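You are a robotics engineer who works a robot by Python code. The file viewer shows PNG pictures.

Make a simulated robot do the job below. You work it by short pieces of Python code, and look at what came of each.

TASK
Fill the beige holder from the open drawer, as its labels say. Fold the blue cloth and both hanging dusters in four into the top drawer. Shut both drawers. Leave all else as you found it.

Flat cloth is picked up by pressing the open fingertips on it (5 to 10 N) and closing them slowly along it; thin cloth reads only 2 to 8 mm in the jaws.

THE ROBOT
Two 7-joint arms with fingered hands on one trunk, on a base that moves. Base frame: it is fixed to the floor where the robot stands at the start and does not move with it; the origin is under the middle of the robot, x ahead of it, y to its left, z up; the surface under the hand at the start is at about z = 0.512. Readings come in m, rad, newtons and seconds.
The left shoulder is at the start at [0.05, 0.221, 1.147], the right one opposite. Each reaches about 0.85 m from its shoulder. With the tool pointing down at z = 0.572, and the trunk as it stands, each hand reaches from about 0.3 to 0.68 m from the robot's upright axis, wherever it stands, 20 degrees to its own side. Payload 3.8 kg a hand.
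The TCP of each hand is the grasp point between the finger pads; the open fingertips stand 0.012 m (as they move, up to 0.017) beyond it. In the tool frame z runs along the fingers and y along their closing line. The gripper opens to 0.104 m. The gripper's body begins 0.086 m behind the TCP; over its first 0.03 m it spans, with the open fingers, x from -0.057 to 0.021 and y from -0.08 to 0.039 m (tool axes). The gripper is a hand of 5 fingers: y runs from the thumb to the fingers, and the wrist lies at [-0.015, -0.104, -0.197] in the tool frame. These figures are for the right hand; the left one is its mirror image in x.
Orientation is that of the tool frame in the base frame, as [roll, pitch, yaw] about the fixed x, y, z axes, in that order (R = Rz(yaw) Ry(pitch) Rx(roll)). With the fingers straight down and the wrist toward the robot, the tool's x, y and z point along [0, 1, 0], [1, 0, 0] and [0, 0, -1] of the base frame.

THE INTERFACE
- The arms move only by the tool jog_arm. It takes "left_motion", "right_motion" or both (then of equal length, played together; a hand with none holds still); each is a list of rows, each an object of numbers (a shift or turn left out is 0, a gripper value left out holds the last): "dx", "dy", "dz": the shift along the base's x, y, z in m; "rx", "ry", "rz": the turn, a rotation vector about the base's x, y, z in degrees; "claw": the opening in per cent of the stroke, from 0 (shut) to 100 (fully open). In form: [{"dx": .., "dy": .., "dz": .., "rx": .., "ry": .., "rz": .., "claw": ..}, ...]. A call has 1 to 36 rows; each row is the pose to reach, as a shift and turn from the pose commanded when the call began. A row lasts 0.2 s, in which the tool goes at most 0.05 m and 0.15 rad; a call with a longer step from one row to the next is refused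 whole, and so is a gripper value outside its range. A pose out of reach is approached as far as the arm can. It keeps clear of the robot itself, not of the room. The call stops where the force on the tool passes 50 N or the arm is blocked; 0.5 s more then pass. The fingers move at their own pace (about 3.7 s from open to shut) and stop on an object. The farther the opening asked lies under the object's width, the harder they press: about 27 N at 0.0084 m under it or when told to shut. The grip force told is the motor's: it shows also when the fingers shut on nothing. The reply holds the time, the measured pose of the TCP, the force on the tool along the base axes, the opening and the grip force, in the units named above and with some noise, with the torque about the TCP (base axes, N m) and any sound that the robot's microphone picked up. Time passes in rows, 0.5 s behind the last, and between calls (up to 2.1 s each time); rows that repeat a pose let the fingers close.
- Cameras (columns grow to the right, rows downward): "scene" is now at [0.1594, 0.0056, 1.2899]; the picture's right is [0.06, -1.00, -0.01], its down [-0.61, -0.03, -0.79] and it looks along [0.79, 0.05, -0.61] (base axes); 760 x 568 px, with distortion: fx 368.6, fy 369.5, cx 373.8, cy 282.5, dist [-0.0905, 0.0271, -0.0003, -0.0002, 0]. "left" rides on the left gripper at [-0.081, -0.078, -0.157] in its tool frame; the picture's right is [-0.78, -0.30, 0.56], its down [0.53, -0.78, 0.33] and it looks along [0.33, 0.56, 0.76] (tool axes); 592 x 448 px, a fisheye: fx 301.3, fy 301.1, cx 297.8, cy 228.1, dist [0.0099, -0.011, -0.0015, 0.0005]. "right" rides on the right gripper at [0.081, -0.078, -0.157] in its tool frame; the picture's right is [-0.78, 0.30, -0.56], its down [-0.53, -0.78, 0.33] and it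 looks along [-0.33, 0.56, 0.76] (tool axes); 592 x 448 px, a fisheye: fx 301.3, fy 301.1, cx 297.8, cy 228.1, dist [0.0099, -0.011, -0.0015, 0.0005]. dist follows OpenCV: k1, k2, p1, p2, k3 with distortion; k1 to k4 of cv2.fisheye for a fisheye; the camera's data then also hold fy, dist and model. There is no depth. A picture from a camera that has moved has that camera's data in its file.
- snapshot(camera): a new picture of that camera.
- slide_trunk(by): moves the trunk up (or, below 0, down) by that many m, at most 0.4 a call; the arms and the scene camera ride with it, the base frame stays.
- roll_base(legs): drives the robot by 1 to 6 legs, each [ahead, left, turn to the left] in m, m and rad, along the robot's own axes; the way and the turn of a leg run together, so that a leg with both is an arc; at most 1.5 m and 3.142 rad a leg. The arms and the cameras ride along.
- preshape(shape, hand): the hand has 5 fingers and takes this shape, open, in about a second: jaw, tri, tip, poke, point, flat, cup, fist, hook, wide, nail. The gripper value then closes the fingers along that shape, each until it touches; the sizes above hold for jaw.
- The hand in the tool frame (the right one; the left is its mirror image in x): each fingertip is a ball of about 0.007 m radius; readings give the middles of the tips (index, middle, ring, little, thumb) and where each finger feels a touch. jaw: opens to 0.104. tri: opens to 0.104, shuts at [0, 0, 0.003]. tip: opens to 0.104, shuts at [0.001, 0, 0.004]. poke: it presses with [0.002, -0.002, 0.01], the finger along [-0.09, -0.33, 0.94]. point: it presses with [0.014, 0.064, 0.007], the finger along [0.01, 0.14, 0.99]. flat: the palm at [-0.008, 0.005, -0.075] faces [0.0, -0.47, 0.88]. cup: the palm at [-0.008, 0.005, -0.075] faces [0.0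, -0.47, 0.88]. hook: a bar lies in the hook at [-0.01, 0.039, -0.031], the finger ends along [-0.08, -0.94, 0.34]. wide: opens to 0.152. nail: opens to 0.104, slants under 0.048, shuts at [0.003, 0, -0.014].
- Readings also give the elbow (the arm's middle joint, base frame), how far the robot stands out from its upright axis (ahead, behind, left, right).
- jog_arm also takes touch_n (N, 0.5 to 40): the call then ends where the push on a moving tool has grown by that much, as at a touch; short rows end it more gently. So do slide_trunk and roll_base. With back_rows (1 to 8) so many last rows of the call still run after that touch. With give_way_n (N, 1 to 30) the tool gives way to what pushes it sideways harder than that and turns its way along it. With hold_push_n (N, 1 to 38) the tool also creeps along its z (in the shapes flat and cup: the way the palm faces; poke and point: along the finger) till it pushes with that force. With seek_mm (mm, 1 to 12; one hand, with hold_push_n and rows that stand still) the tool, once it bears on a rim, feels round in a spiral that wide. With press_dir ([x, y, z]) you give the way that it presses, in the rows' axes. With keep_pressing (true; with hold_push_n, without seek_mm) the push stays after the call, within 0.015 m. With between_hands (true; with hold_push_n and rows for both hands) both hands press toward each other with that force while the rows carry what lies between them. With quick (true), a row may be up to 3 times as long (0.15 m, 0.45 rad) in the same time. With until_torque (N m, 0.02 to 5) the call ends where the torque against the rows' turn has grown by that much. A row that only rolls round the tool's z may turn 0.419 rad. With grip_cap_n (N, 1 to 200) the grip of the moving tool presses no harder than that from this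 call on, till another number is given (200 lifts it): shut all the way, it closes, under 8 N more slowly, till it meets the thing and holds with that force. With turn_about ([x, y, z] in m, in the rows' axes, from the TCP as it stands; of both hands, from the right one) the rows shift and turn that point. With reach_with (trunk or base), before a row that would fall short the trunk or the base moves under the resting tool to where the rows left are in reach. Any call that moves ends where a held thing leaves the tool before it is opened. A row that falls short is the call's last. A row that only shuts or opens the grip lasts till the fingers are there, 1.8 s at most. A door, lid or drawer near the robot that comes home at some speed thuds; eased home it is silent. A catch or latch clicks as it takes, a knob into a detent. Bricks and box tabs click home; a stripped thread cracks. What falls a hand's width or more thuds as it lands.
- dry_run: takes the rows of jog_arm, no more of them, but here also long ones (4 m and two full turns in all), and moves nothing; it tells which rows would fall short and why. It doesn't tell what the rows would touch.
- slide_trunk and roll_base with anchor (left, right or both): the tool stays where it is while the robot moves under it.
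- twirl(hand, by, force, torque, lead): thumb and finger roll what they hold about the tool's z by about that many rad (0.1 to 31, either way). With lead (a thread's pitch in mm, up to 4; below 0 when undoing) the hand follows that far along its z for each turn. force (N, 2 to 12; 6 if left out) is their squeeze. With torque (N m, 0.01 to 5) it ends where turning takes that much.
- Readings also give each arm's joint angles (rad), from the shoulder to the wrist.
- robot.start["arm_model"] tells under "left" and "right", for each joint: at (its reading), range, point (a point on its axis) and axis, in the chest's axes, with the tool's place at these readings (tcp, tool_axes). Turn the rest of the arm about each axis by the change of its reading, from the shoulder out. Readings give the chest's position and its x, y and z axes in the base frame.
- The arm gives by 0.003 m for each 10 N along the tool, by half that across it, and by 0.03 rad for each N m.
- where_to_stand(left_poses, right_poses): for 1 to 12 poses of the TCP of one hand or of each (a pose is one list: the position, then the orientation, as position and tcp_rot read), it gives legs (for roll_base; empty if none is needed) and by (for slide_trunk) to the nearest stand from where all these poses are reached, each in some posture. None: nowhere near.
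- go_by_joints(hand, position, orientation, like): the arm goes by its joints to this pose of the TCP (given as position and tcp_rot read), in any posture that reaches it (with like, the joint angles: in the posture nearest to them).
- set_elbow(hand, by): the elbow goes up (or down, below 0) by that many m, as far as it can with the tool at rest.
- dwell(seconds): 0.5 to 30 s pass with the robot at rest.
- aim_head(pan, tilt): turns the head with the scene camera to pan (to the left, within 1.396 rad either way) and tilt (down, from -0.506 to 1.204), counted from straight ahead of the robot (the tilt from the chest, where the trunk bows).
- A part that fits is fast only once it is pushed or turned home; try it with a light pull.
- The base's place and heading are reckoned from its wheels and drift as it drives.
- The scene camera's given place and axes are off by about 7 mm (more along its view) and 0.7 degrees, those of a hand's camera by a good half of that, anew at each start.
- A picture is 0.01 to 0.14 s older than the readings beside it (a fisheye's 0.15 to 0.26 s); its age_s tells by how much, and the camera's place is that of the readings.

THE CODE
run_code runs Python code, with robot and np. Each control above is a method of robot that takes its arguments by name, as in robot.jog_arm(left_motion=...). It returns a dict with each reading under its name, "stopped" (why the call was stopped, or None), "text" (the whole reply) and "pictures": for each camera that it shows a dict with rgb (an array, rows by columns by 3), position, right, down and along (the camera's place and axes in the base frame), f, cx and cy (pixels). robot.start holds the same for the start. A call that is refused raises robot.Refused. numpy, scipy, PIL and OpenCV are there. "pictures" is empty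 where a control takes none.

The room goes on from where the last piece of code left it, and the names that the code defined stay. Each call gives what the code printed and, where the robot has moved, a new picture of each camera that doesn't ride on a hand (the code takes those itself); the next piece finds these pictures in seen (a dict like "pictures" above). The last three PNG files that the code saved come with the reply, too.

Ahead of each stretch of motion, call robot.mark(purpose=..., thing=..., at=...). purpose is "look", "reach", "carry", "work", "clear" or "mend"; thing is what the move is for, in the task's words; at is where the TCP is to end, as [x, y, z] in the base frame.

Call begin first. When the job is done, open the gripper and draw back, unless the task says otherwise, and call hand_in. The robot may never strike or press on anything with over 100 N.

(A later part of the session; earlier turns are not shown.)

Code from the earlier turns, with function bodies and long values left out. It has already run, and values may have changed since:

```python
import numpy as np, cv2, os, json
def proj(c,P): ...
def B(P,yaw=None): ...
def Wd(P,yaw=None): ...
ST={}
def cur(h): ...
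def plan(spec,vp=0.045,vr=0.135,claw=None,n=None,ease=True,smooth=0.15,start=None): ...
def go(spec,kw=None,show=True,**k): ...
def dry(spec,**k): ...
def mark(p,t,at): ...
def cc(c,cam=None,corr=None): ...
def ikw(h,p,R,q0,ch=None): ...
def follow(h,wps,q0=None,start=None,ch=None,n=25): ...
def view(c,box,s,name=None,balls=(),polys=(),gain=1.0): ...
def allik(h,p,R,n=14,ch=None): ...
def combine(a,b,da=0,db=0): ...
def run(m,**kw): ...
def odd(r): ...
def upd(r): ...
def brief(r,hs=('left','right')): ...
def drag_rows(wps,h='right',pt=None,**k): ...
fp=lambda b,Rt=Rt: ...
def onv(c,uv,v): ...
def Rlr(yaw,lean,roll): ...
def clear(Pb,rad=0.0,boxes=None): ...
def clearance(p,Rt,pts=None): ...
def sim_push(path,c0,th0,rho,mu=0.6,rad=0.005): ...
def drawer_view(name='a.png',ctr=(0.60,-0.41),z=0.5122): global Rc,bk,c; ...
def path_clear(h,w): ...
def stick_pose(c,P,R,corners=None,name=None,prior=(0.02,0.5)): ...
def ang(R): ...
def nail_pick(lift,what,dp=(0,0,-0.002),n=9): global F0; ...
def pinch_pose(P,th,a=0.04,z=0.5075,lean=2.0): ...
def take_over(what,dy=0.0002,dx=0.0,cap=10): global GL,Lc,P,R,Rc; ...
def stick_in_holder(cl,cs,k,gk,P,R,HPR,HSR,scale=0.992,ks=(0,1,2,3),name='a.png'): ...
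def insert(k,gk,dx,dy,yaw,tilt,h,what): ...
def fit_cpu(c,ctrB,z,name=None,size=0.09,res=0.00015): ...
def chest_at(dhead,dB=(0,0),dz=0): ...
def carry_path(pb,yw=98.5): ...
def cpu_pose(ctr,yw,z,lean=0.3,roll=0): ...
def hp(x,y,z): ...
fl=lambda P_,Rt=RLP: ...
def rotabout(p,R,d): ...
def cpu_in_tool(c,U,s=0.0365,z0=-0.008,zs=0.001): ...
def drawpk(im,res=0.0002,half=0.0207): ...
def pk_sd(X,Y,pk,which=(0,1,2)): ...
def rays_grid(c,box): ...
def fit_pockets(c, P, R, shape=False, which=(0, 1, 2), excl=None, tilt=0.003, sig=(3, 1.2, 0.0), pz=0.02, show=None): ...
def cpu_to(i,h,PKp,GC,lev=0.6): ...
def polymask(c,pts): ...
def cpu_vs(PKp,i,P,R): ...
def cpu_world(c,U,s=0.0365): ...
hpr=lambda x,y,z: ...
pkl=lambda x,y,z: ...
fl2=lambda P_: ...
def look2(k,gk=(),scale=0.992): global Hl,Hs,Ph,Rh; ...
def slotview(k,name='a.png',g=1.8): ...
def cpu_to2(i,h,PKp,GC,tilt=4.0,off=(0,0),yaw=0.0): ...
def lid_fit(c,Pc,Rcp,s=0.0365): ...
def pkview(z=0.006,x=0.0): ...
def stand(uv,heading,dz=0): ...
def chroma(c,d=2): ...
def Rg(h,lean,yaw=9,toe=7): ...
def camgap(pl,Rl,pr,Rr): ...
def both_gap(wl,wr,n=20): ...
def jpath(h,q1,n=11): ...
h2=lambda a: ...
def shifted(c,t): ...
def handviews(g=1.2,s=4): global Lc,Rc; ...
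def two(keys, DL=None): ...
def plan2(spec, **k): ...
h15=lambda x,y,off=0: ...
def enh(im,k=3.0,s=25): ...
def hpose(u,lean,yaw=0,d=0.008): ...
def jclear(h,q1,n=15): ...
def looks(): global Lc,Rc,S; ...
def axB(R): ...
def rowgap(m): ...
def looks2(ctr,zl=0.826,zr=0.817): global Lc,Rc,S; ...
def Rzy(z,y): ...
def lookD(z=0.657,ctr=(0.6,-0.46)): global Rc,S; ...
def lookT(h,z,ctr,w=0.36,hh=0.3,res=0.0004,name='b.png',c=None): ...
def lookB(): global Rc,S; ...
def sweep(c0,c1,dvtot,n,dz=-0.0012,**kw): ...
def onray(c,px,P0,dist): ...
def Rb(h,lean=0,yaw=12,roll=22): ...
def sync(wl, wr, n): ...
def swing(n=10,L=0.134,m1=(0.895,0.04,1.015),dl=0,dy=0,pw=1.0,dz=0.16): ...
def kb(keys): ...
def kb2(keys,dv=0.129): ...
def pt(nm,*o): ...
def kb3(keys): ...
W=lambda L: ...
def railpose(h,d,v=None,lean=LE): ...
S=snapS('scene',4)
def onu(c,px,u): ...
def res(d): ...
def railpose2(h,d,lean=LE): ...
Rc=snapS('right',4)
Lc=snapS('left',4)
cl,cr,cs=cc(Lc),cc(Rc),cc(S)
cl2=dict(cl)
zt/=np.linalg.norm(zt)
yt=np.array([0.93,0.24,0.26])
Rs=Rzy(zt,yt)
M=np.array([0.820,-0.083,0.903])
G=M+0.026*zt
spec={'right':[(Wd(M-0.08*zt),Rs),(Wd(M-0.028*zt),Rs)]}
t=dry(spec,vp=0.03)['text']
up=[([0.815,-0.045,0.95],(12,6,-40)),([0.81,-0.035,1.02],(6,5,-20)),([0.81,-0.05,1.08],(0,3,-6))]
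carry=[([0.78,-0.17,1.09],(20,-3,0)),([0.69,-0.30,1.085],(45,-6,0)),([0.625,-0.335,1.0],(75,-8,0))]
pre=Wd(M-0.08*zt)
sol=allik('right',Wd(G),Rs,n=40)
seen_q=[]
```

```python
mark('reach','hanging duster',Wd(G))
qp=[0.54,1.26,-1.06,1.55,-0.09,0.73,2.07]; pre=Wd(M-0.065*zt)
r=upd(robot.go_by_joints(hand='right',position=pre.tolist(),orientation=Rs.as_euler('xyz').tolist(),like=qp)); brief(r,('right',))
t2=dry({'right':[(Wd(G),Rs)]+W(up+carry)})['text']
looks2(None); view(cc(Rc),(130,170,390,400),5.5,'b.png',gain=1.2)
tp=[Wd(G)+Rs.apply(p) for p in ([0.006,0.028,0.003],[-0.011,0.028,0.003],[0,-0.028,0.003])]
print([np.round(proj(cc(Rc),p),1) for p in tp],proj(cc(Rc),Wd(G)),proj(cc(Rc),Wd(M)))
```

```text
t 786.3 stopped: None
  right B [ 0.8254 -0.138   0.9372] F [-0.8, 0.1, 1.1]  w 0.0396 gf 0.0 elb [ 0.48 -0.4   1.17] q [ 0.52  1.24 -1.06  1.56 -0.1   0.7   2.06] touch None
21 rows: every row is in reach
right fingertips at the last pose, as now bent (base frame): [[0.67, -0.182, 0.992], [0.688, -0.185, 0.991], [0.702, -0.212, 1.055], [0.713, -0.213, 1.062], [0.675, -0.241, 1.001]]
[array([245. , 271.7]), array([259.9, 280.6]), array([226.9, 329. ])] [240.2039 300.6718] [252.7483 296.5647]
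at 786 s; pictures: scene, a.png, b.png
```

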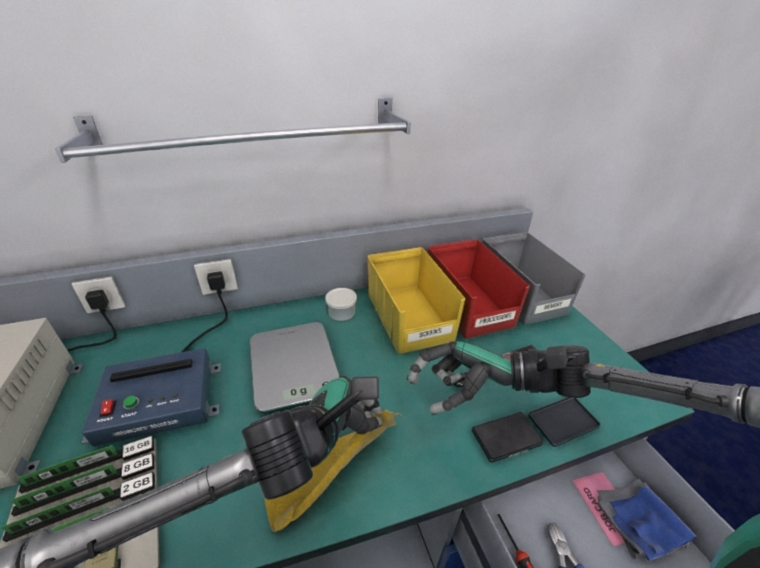

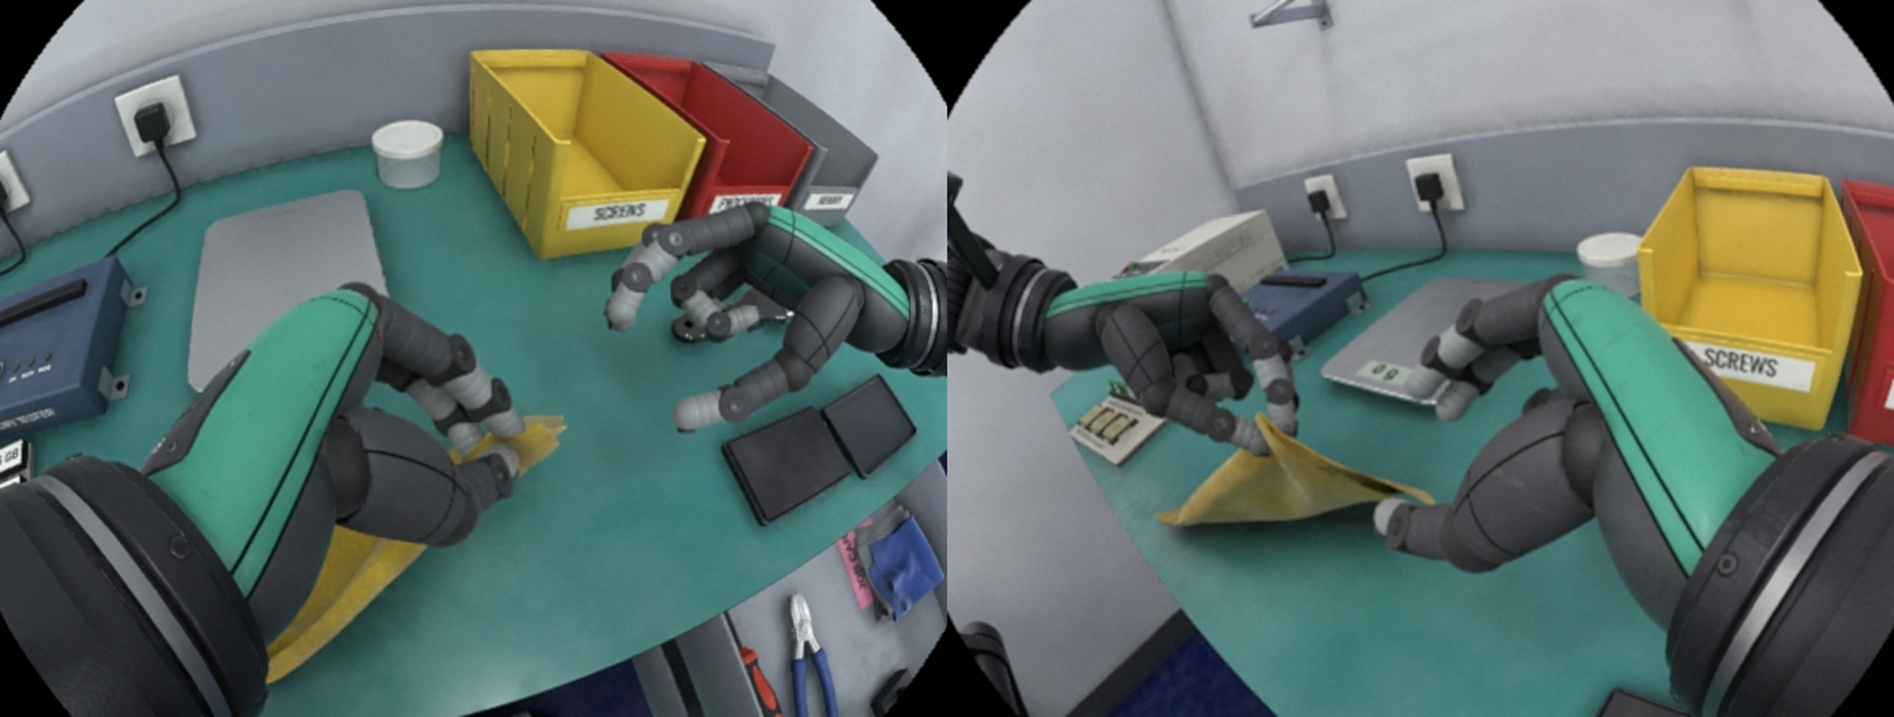

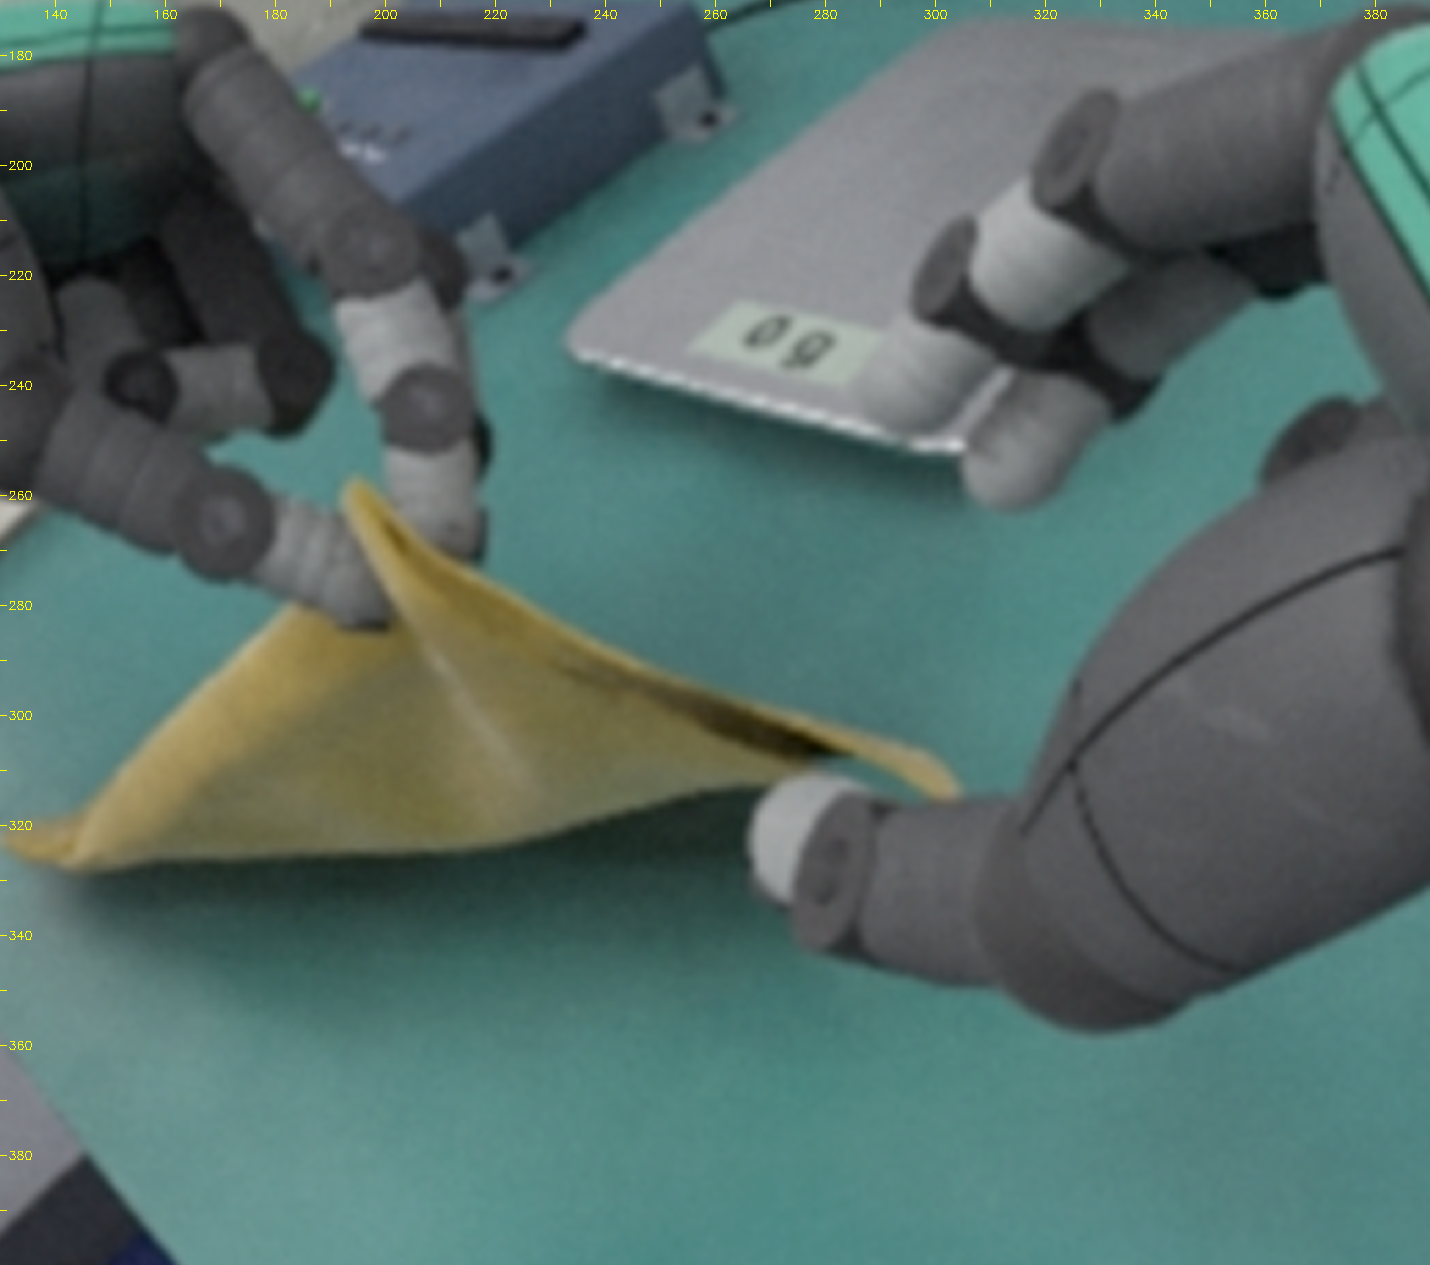

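```python
import inspect
print(G, M, zt)
print(B(cur('right')[0]), B(cur('left')[0]))
looks2(None)
```

```text
[ 0.8179 -0.0609  0.8895] [ 0.82  -0.083  0.903] [-0.08    0.8503 -0.5202]
[ 0.8254 -0.138   0.9372] [ 0.8113 -0.0445  0.9357]
at 786 s; pictures: a.png
```

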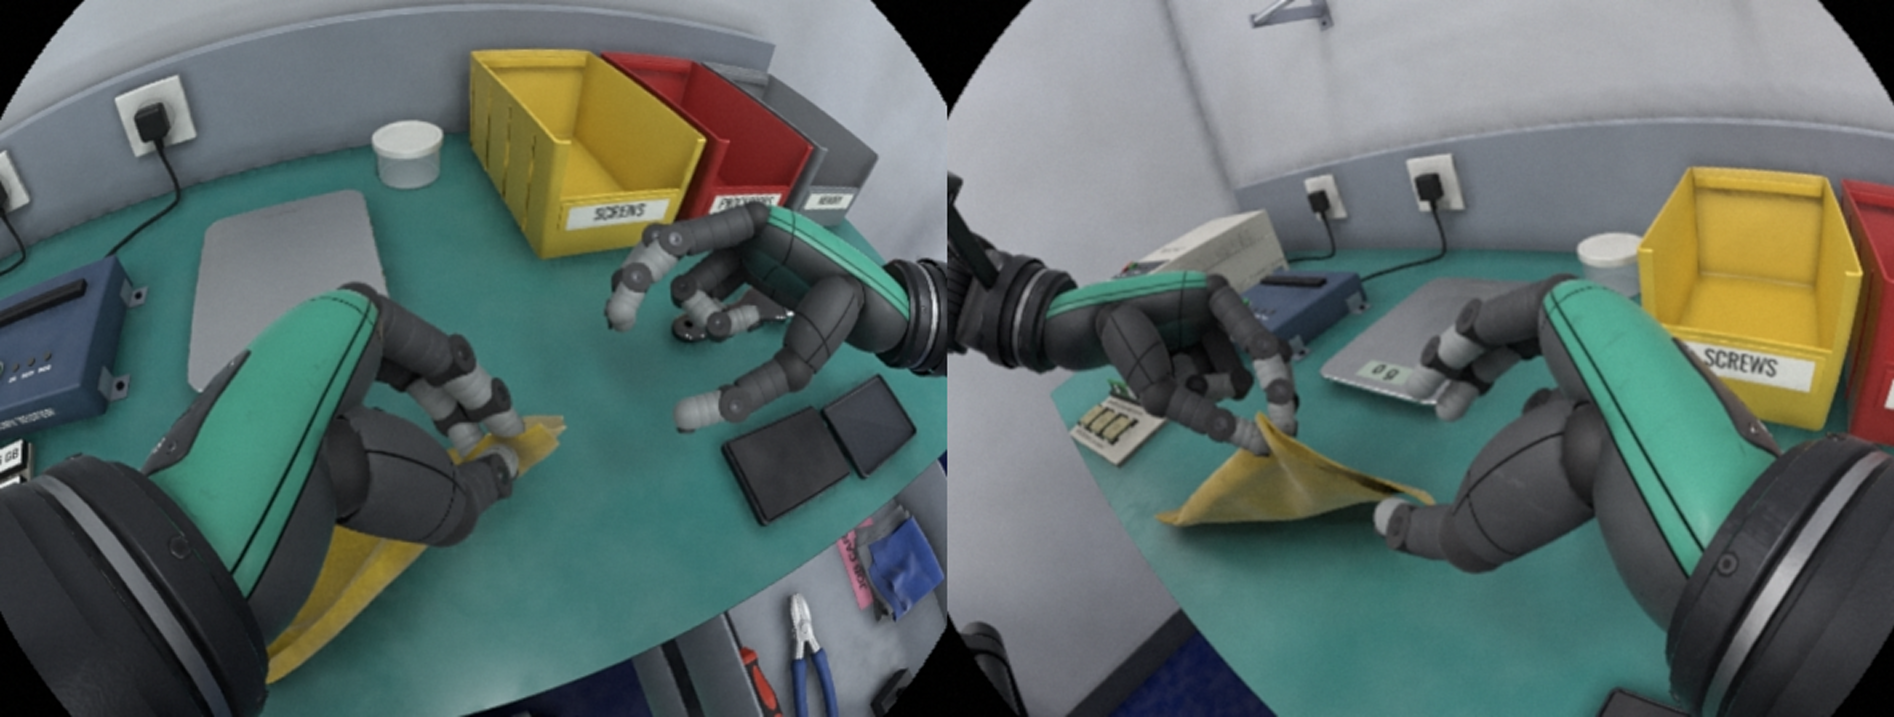

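```python
mark('reach','yellow duster',Wd(G))
r=go({'right':[(Wd(G),Rs)]},vp=0.015)
looks2(None)
```

```text
t 788.2 stopped: None
  right B [ 0.8177 -0.0614  0.8892] F [-0.6, 0.1, 0.7]  w 0.0396 gf 0.1 elb [ 0.49 -0.38  1.13] q [ 0.47  1.08 -1.09  1.58 -0.12  0.52  1.96] touch None
at 788 s; pictures: scene, a.png
```

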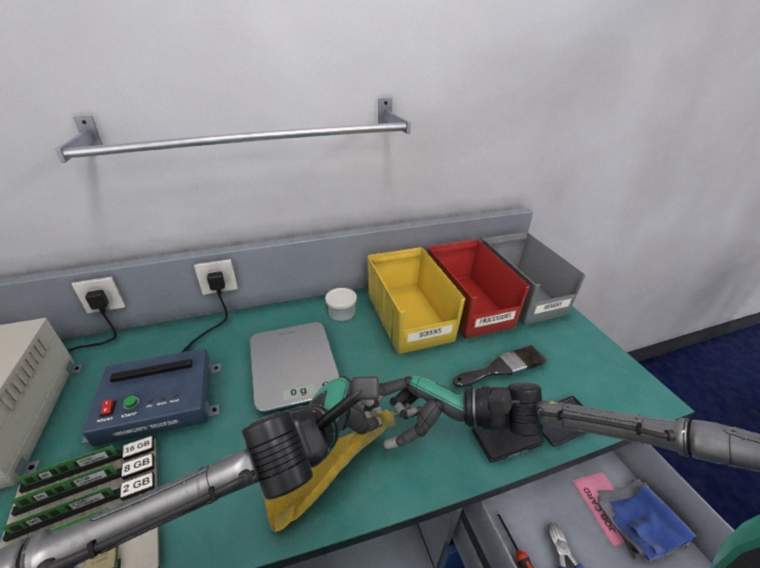

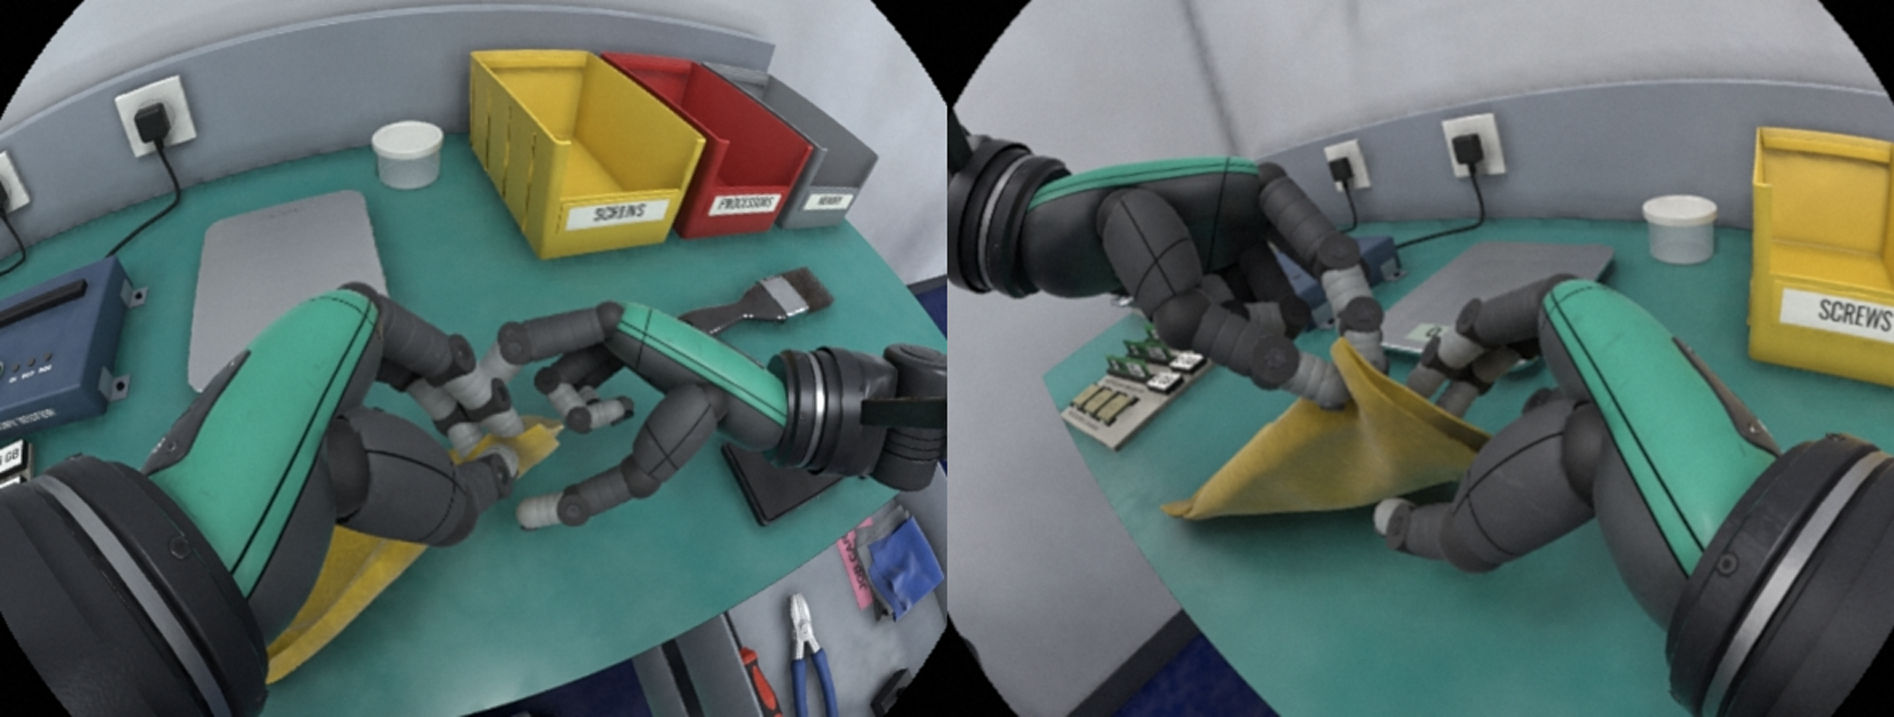

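```python
r=run({'right_motion':[{'claw':0}]},grip_cap_n=16)
looks2(None)
```

```text
t 790.6 stopped: None
  right B [ 0.8178 -0.0613  0.8901] F [-1.0, 0.9, 2.7] [-0.73, 0.22, 1.13] w 0.0 gf 15.5 elb [ 0.49 -0.38  1.13] q [ 0.47  1.08 -1.09  1.59 -0.12  0.52  1.97] touch None
at 793 s; pictures: scene, a.png
```

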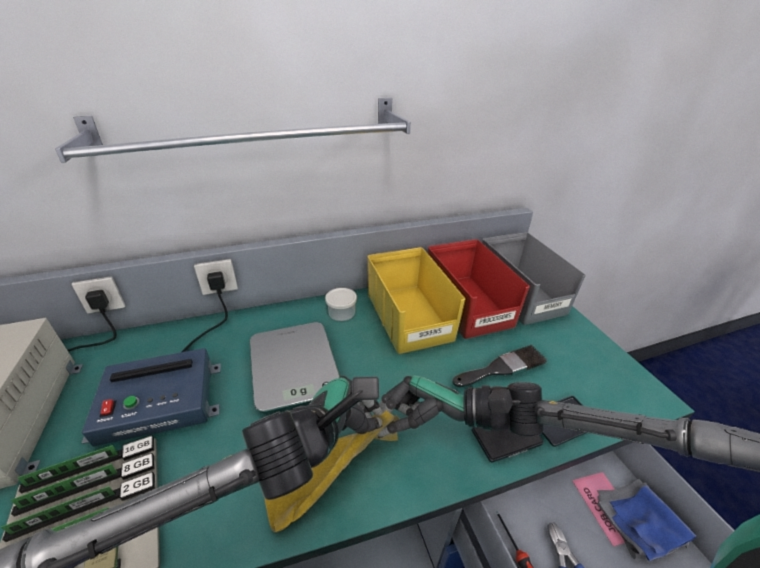

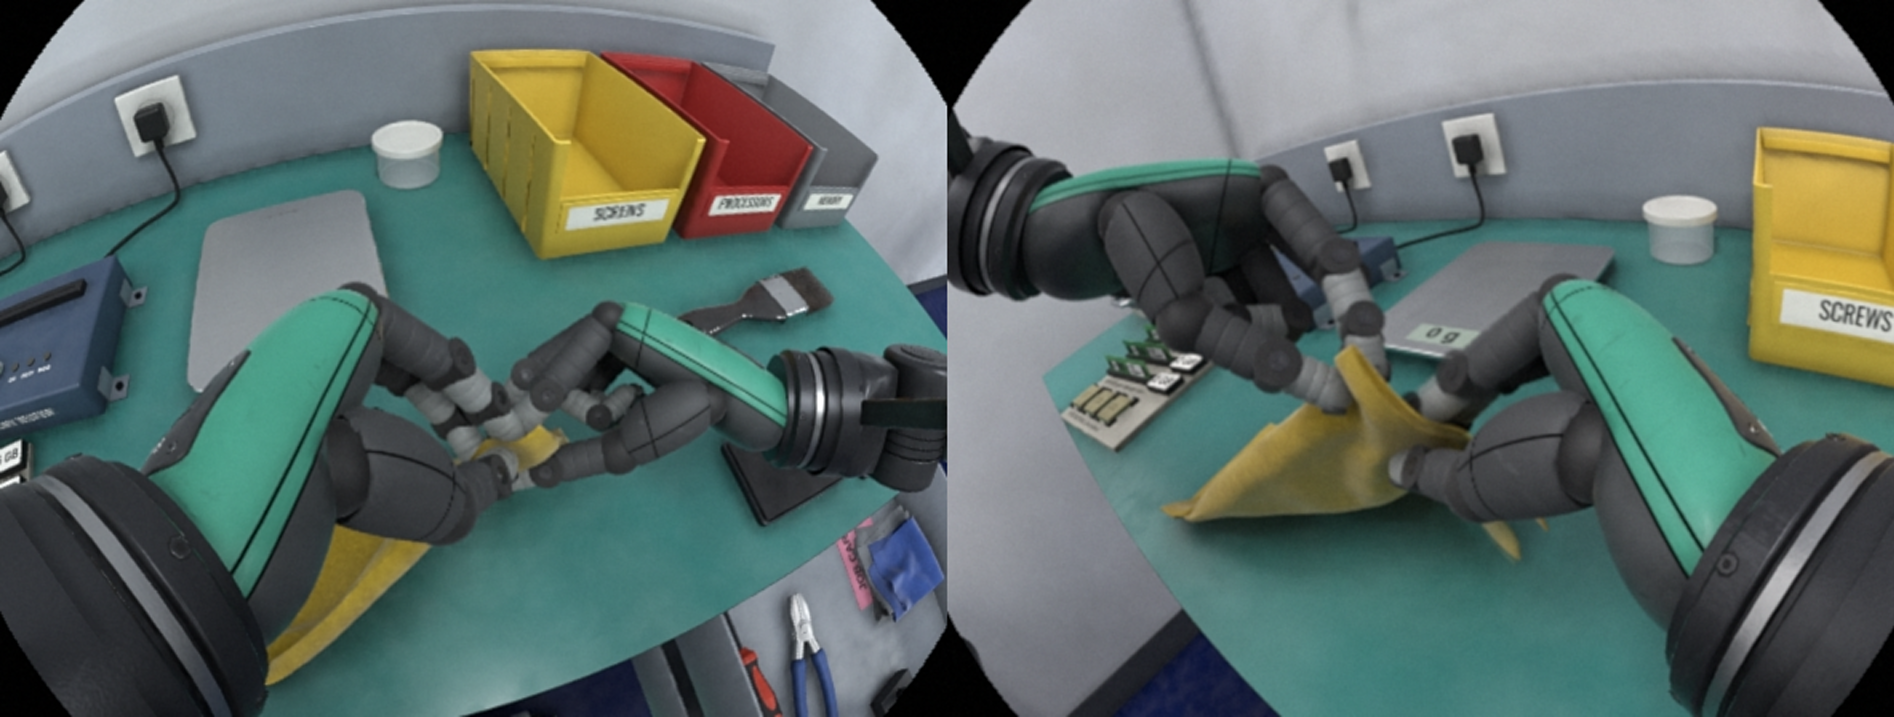

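```python
print({k:(v if not hasattr(v,'shape') else v.shape) for k,v in ST.items() if k!='text' and k!='pictures'} if isinstance(ST,dict) else ST)
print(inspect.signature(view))
view(Rc,(220,190,400,370),5,'a.png')
view(Lc,(240,210,420,350),5,'b.png')
view(S,(320,370,450,470),7,'c.png')
```

```text
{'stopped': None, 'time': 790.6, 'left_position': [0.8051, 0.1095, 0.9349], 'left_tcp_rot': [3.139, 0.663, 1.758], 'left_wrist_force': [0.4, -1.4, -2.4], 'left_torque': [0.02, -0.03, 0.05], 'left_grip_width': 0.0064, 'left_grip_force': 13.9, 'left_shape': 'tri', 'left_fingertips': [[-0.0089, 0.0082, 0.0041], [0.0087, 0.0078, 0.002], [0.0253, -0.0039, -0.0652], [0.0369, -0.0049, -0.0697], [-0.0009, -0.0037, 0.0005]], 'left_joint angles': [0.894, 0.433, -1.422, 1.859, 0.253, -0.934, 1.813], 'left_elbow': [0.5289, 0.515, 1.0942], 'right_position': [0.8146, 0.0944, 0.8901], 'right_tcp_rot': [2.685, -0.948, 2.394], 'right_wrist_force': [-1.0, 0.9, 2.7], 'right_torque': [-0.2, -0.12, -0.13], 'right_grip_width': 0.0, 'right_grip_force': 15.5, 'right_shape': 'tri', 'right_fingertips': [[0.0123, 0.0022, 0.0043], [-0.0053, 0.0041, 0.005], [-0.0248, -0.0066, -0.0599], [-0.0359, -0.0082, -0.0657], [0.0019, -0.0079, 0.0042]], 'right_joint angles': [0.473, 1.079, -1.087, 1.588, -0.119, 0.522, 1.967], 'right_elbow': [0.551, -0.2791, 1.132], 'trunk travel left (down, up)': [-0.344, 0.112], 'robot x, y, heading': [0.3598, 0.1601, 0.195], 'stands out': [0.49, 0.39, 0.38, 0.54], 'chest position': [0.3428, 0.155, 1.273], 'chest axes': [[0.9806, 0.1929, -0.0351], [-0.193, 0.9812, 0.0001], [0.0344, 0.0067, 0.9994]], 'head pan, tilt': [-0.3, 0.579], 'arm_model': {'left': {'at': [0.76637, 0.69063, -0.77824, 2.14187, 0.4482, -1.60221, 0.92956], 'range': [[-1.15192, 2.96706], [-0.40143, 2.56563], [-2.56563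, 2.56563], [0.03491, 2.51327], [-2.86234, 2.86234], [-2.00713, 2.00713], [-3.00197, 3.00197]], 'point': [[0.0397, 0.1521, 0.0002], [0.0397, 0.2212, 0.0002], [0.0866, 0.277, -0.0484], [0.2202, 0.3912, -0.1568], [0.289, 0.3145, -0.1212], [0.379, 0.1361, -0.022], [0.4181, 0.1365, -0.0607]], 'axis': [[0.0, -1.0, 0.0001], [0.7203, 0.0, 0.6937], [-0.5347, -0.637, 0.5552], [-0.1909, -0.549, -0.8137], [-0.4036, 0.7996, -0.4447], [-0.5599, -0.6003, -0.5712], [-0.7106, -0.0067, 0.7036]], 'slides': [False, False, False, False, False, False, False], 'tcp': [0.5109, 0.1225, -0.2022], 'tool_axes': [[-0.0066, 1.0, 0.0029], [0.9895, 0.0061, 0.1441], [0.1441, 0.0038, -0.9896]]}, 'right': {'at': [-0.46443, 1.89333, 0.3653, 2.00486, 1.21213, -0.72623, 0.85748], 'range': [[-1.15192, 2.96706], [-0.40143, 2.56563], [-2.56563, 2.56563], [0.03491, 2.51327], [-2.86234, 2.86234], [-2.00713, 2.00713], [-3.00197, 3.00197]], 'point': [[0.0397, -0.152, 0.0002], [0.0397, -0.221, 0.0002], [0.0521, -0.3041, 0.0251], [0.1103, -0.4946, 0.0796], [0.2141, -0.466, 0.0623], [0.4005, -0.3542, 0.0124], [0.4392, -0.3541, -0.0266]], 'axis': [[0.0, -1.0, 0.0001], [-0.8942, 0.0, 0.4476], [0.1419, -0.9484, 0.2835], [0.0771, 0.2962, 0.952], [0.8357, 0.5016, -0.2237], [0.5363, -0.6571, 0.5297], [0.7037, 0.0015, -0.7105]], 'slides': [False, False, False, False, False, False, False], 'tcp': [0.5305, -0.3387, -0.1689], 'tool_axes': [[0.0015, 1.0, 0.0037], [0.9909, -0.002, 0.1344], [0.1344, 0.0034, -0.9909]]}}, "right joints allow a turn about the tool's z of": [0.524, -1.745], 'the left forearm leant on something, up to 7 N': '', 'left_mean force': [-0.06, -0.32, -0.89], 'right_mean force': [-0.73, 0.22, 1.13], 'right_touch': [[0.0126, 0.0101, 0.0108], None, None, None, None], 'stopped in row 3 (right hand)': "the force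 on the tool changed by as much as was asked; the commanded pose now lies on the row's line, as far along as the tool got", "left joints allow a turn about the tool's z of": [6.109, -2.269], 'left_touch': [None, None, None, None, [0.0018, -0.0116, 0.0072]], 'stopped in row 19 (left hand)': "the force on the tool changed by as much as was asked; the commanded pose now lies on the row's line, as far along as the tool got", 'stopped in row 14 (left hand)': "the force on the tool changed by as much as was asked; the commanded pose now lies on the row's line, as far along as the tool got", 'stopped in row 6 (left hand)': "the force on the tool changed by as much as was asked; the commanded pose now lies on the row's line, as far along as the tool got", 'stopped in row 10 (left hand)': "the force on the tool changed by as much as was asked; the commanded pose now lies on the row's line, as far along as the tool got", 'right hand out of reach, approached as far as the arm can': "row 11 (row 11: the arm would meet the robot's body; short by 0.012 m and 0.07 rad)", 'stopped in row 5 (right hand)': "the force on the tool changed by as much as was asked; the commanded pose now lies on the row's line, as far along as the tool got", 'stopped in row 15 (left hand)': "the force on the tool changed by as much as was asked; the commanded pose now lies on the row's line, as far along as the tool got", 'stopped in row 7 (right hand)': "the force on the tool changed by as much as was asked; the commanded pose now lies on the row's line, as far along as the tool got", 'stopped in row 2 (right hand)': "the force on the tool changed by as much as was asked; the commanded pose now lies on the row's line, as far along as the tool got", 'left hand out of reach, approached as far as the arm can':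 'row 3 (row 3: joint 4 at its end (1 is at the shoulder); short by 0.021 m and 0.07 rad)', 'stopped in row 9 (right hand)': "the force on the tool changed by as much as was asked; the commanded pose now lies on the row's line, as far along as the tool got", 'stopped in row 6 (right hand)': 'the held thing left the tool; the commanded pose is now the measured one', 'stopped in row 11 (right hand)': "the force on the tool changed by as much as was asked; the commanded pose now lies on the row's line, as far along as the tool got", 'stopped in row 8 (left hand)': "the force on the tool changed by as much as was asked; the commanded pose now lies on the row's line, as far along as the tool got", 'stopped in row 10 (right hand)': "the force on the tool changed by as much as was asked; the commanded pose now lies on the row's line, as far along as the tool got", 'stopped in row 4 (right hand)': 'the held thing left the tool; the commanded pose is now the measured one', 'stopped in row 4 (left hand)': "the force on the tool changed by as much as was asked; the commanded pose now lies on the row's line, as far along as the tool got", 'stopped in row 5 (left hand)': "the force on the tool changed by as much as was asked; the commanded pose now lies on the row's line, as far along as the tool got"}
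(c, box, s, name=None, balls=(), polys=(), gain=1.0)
at 793 s; pictures: a.png, b.png, c.png
```

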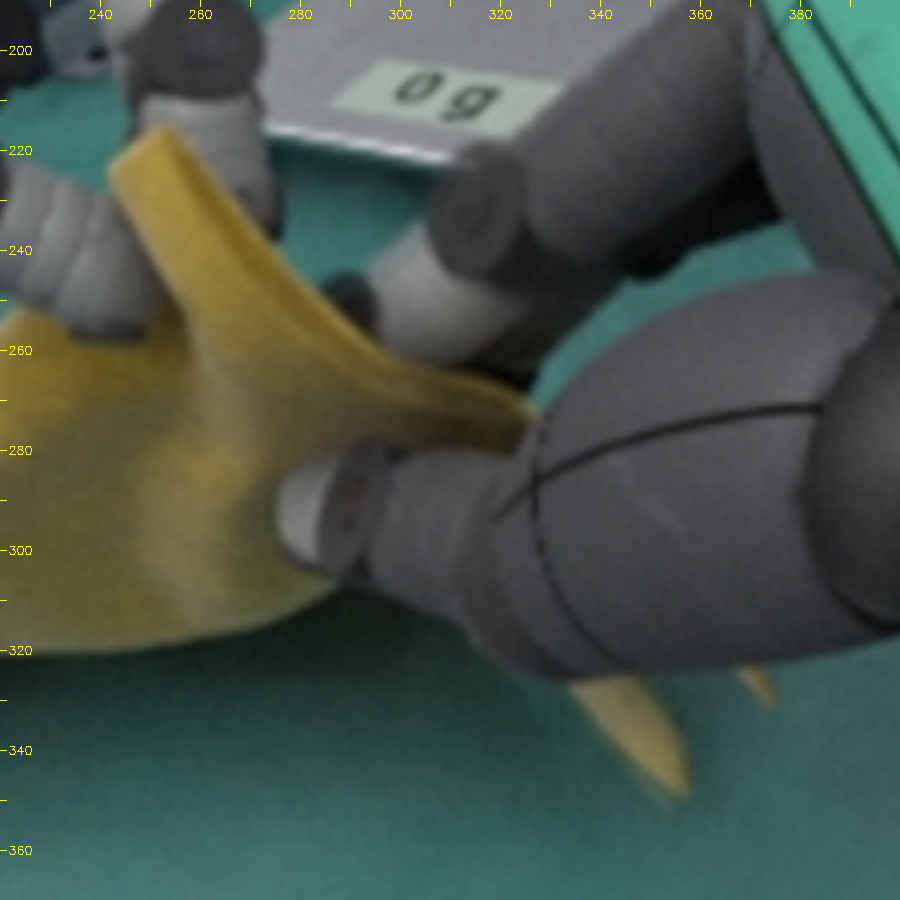

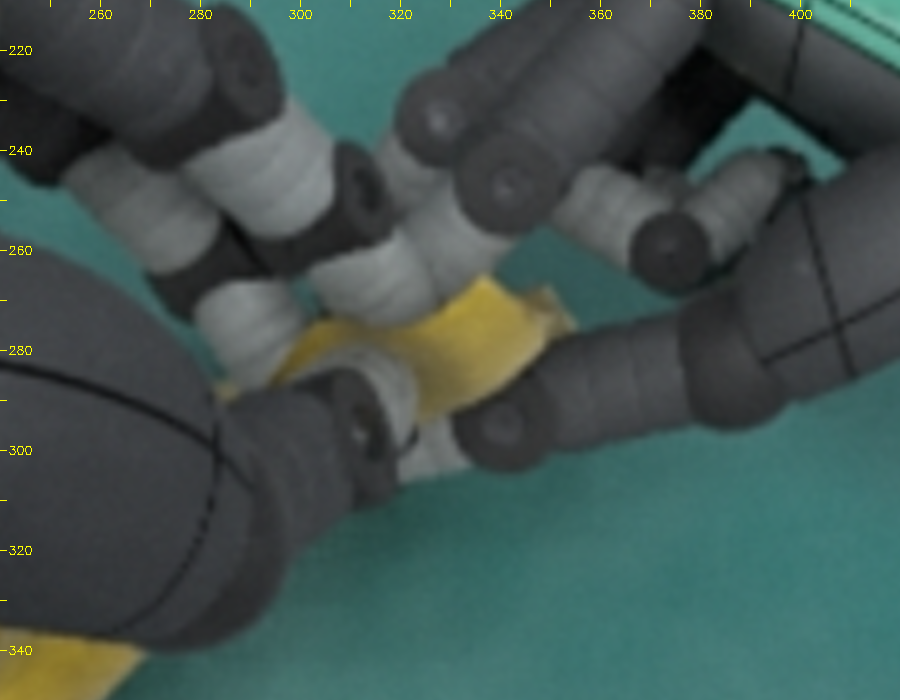

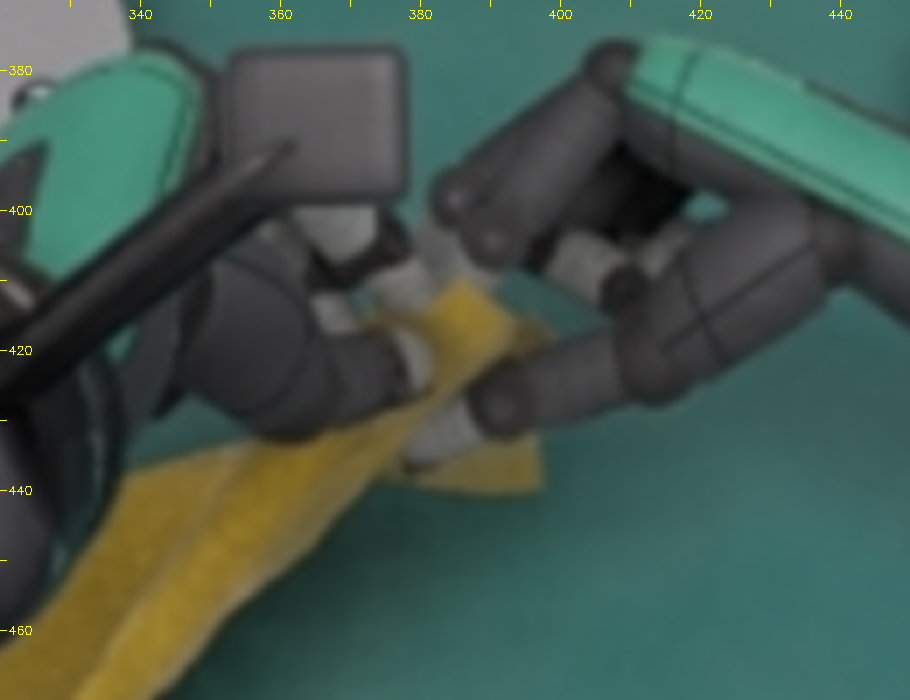

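```python
R0c=Rc; L0c=Lc
G2=G-0.012*zt
mark('work','yellow duster',Wd(G2))
r=go({'right':[(Wd(G2),Rs)]},vp=0.008)
print(r['left_mean force'] if 'left_mean force' in r else r['left_wrist_force'])
looks2(None)
view(Rc,(220,190,400,370),5,'b.png')
view(Lc,(240,210,420,350),5,'c.png')
```

```text
t 793.9 stopped: None
  right B [ 0.8192 -0.0702  0.895 ] F [-1.6, 2.2, 2.4]  w 0.0 gf 15.9 elb [ 0.49 -0.38  1.14] q [ 0.48  1.1  -1.09  1.58 -0.12  0.55  1.98] touch None
[0.8, -2.2, -2.0]
at 794 s; pictures: scene, a.png, b.png, c.png
```

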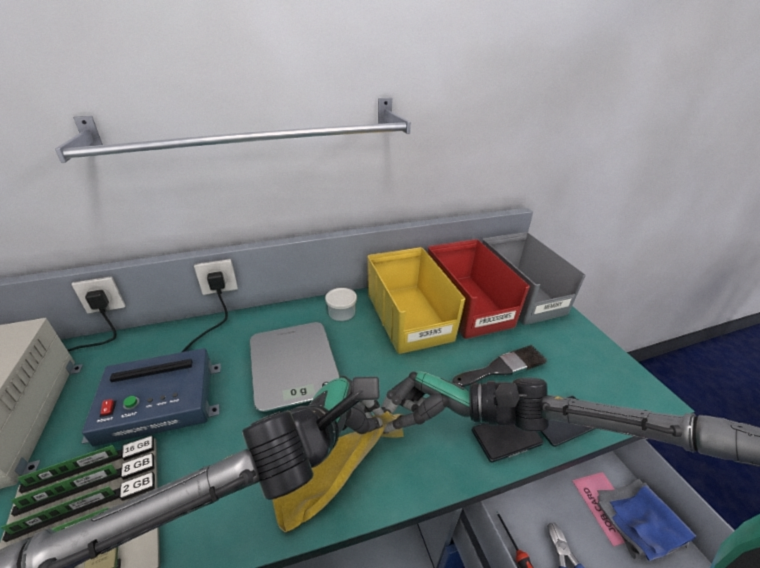

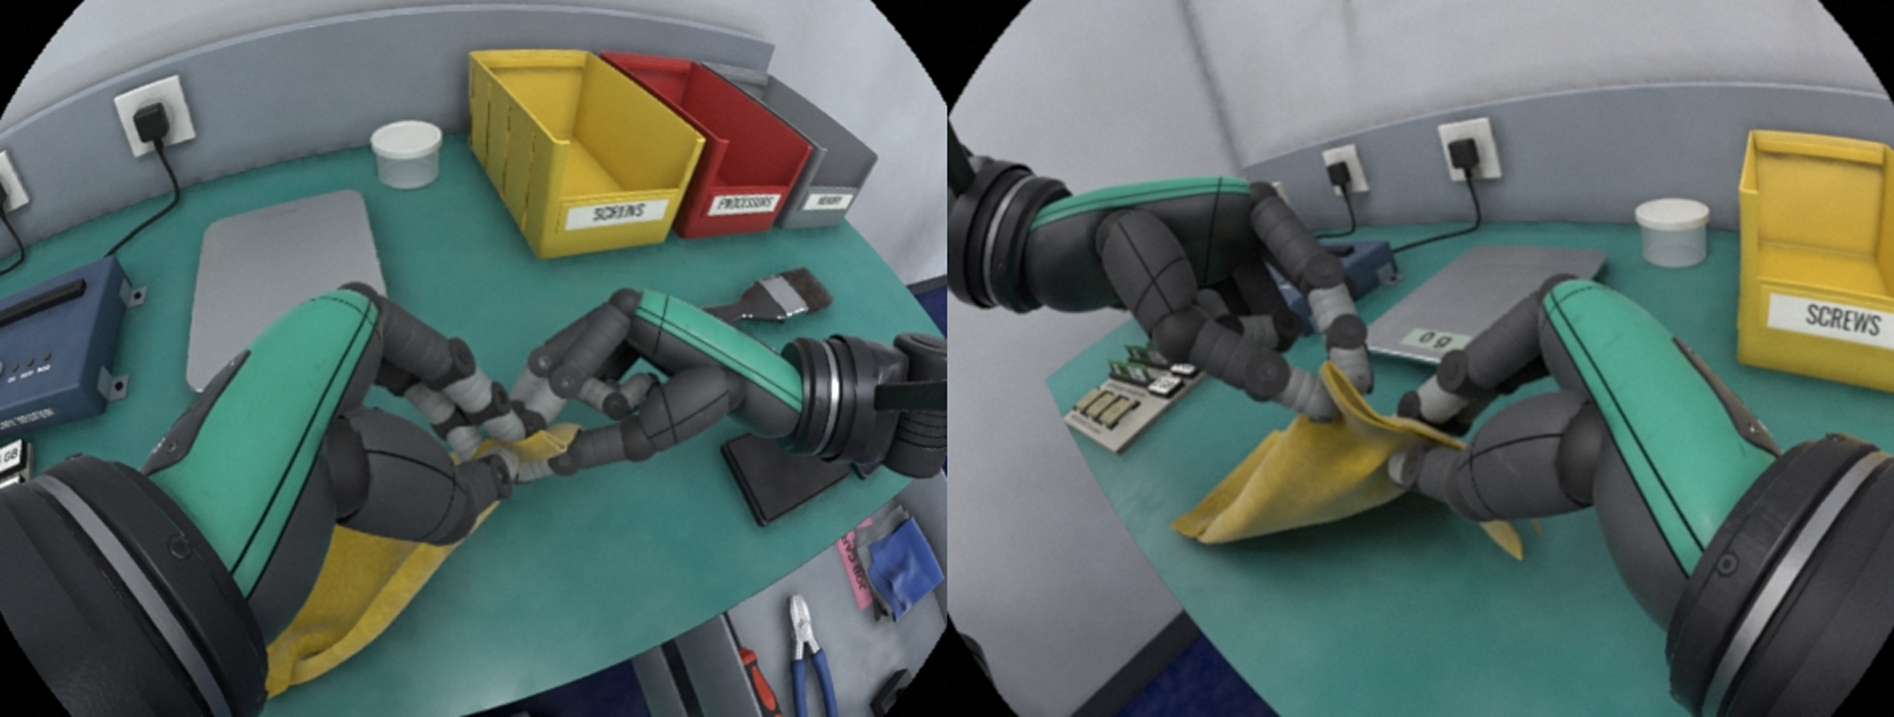

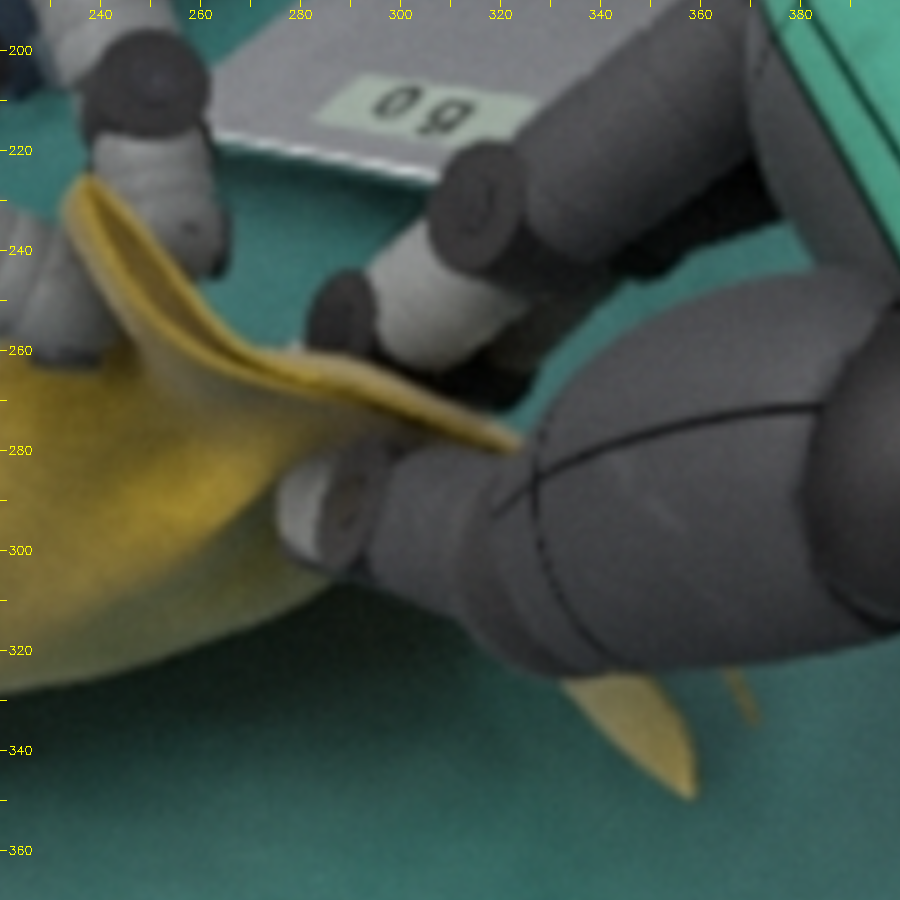

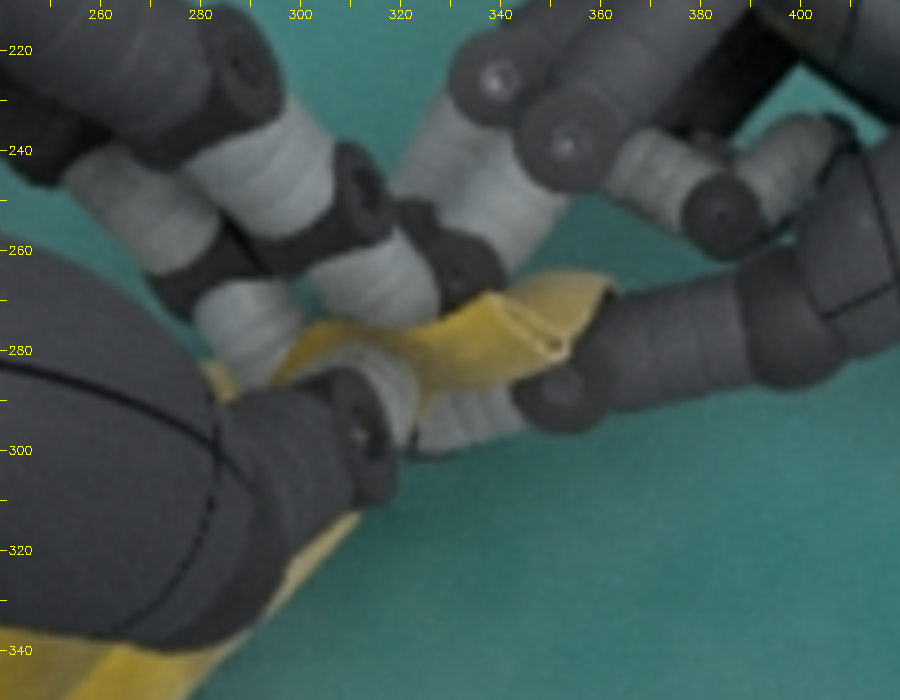

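```python
pl,Rl=cur('left'); zl=Rl.apply([0,0,1])
print(up,carry)
lw=[(pl-0.05*zl,Rl),(Wd([0.86,0.24,1.05]),Rlr(-10,22,22))]
a=plan({'left':lw},claw={'left':24},vp=0.04)
up2=[(Wd(p),Rlr(*a_)) for p,a_ in up]
b=plan({'right':up2},vp=0.03)
m=combine(a,b,0,3)
print(len(m['left_motion']), rowgap(m))
print(robot.dry_run(**m)['text'])
```

```text
[([0.815, -0.045, 0.95], (12, 6, -40)), ([0.81, -0.035, 1.02], (6, 5, -20)), ([0.81, -0.05, 1.08], (0, 3, -6))] [([0.78, -0.17, 1.09], (20, -3, 0)), ([0.69, -0.3, 1.085], (45, -6, 0)), ([0.625, -0.335, 1.0], (75, -8, 0))]
12 [0.109, 0.143, 0.175, 0.194, 0.204, 0.218, 0.217, 0.216, 0.215, 0.209, 0.197, 0.192]
every row is in reach
left fingertips at the last pose, as now bent (base frame): [[0.807, 0.39, 1.053], [0.808, 0.407, 1.047], [0.775, 0.446, 1.097], [0.774, 0.459, 1.096], [0.796, 0.399, 1.049]]
right fingertips at the last pose, as now bent (base frame): [[0.804, 0.115, 1.077], [0.81, 0.099, 1.073], [0.803, 0.071, 1.142], [0.805, 0.058, 1.146], [0.797, 0.103, 1.075]]
at 794 s; pictures: scene
```

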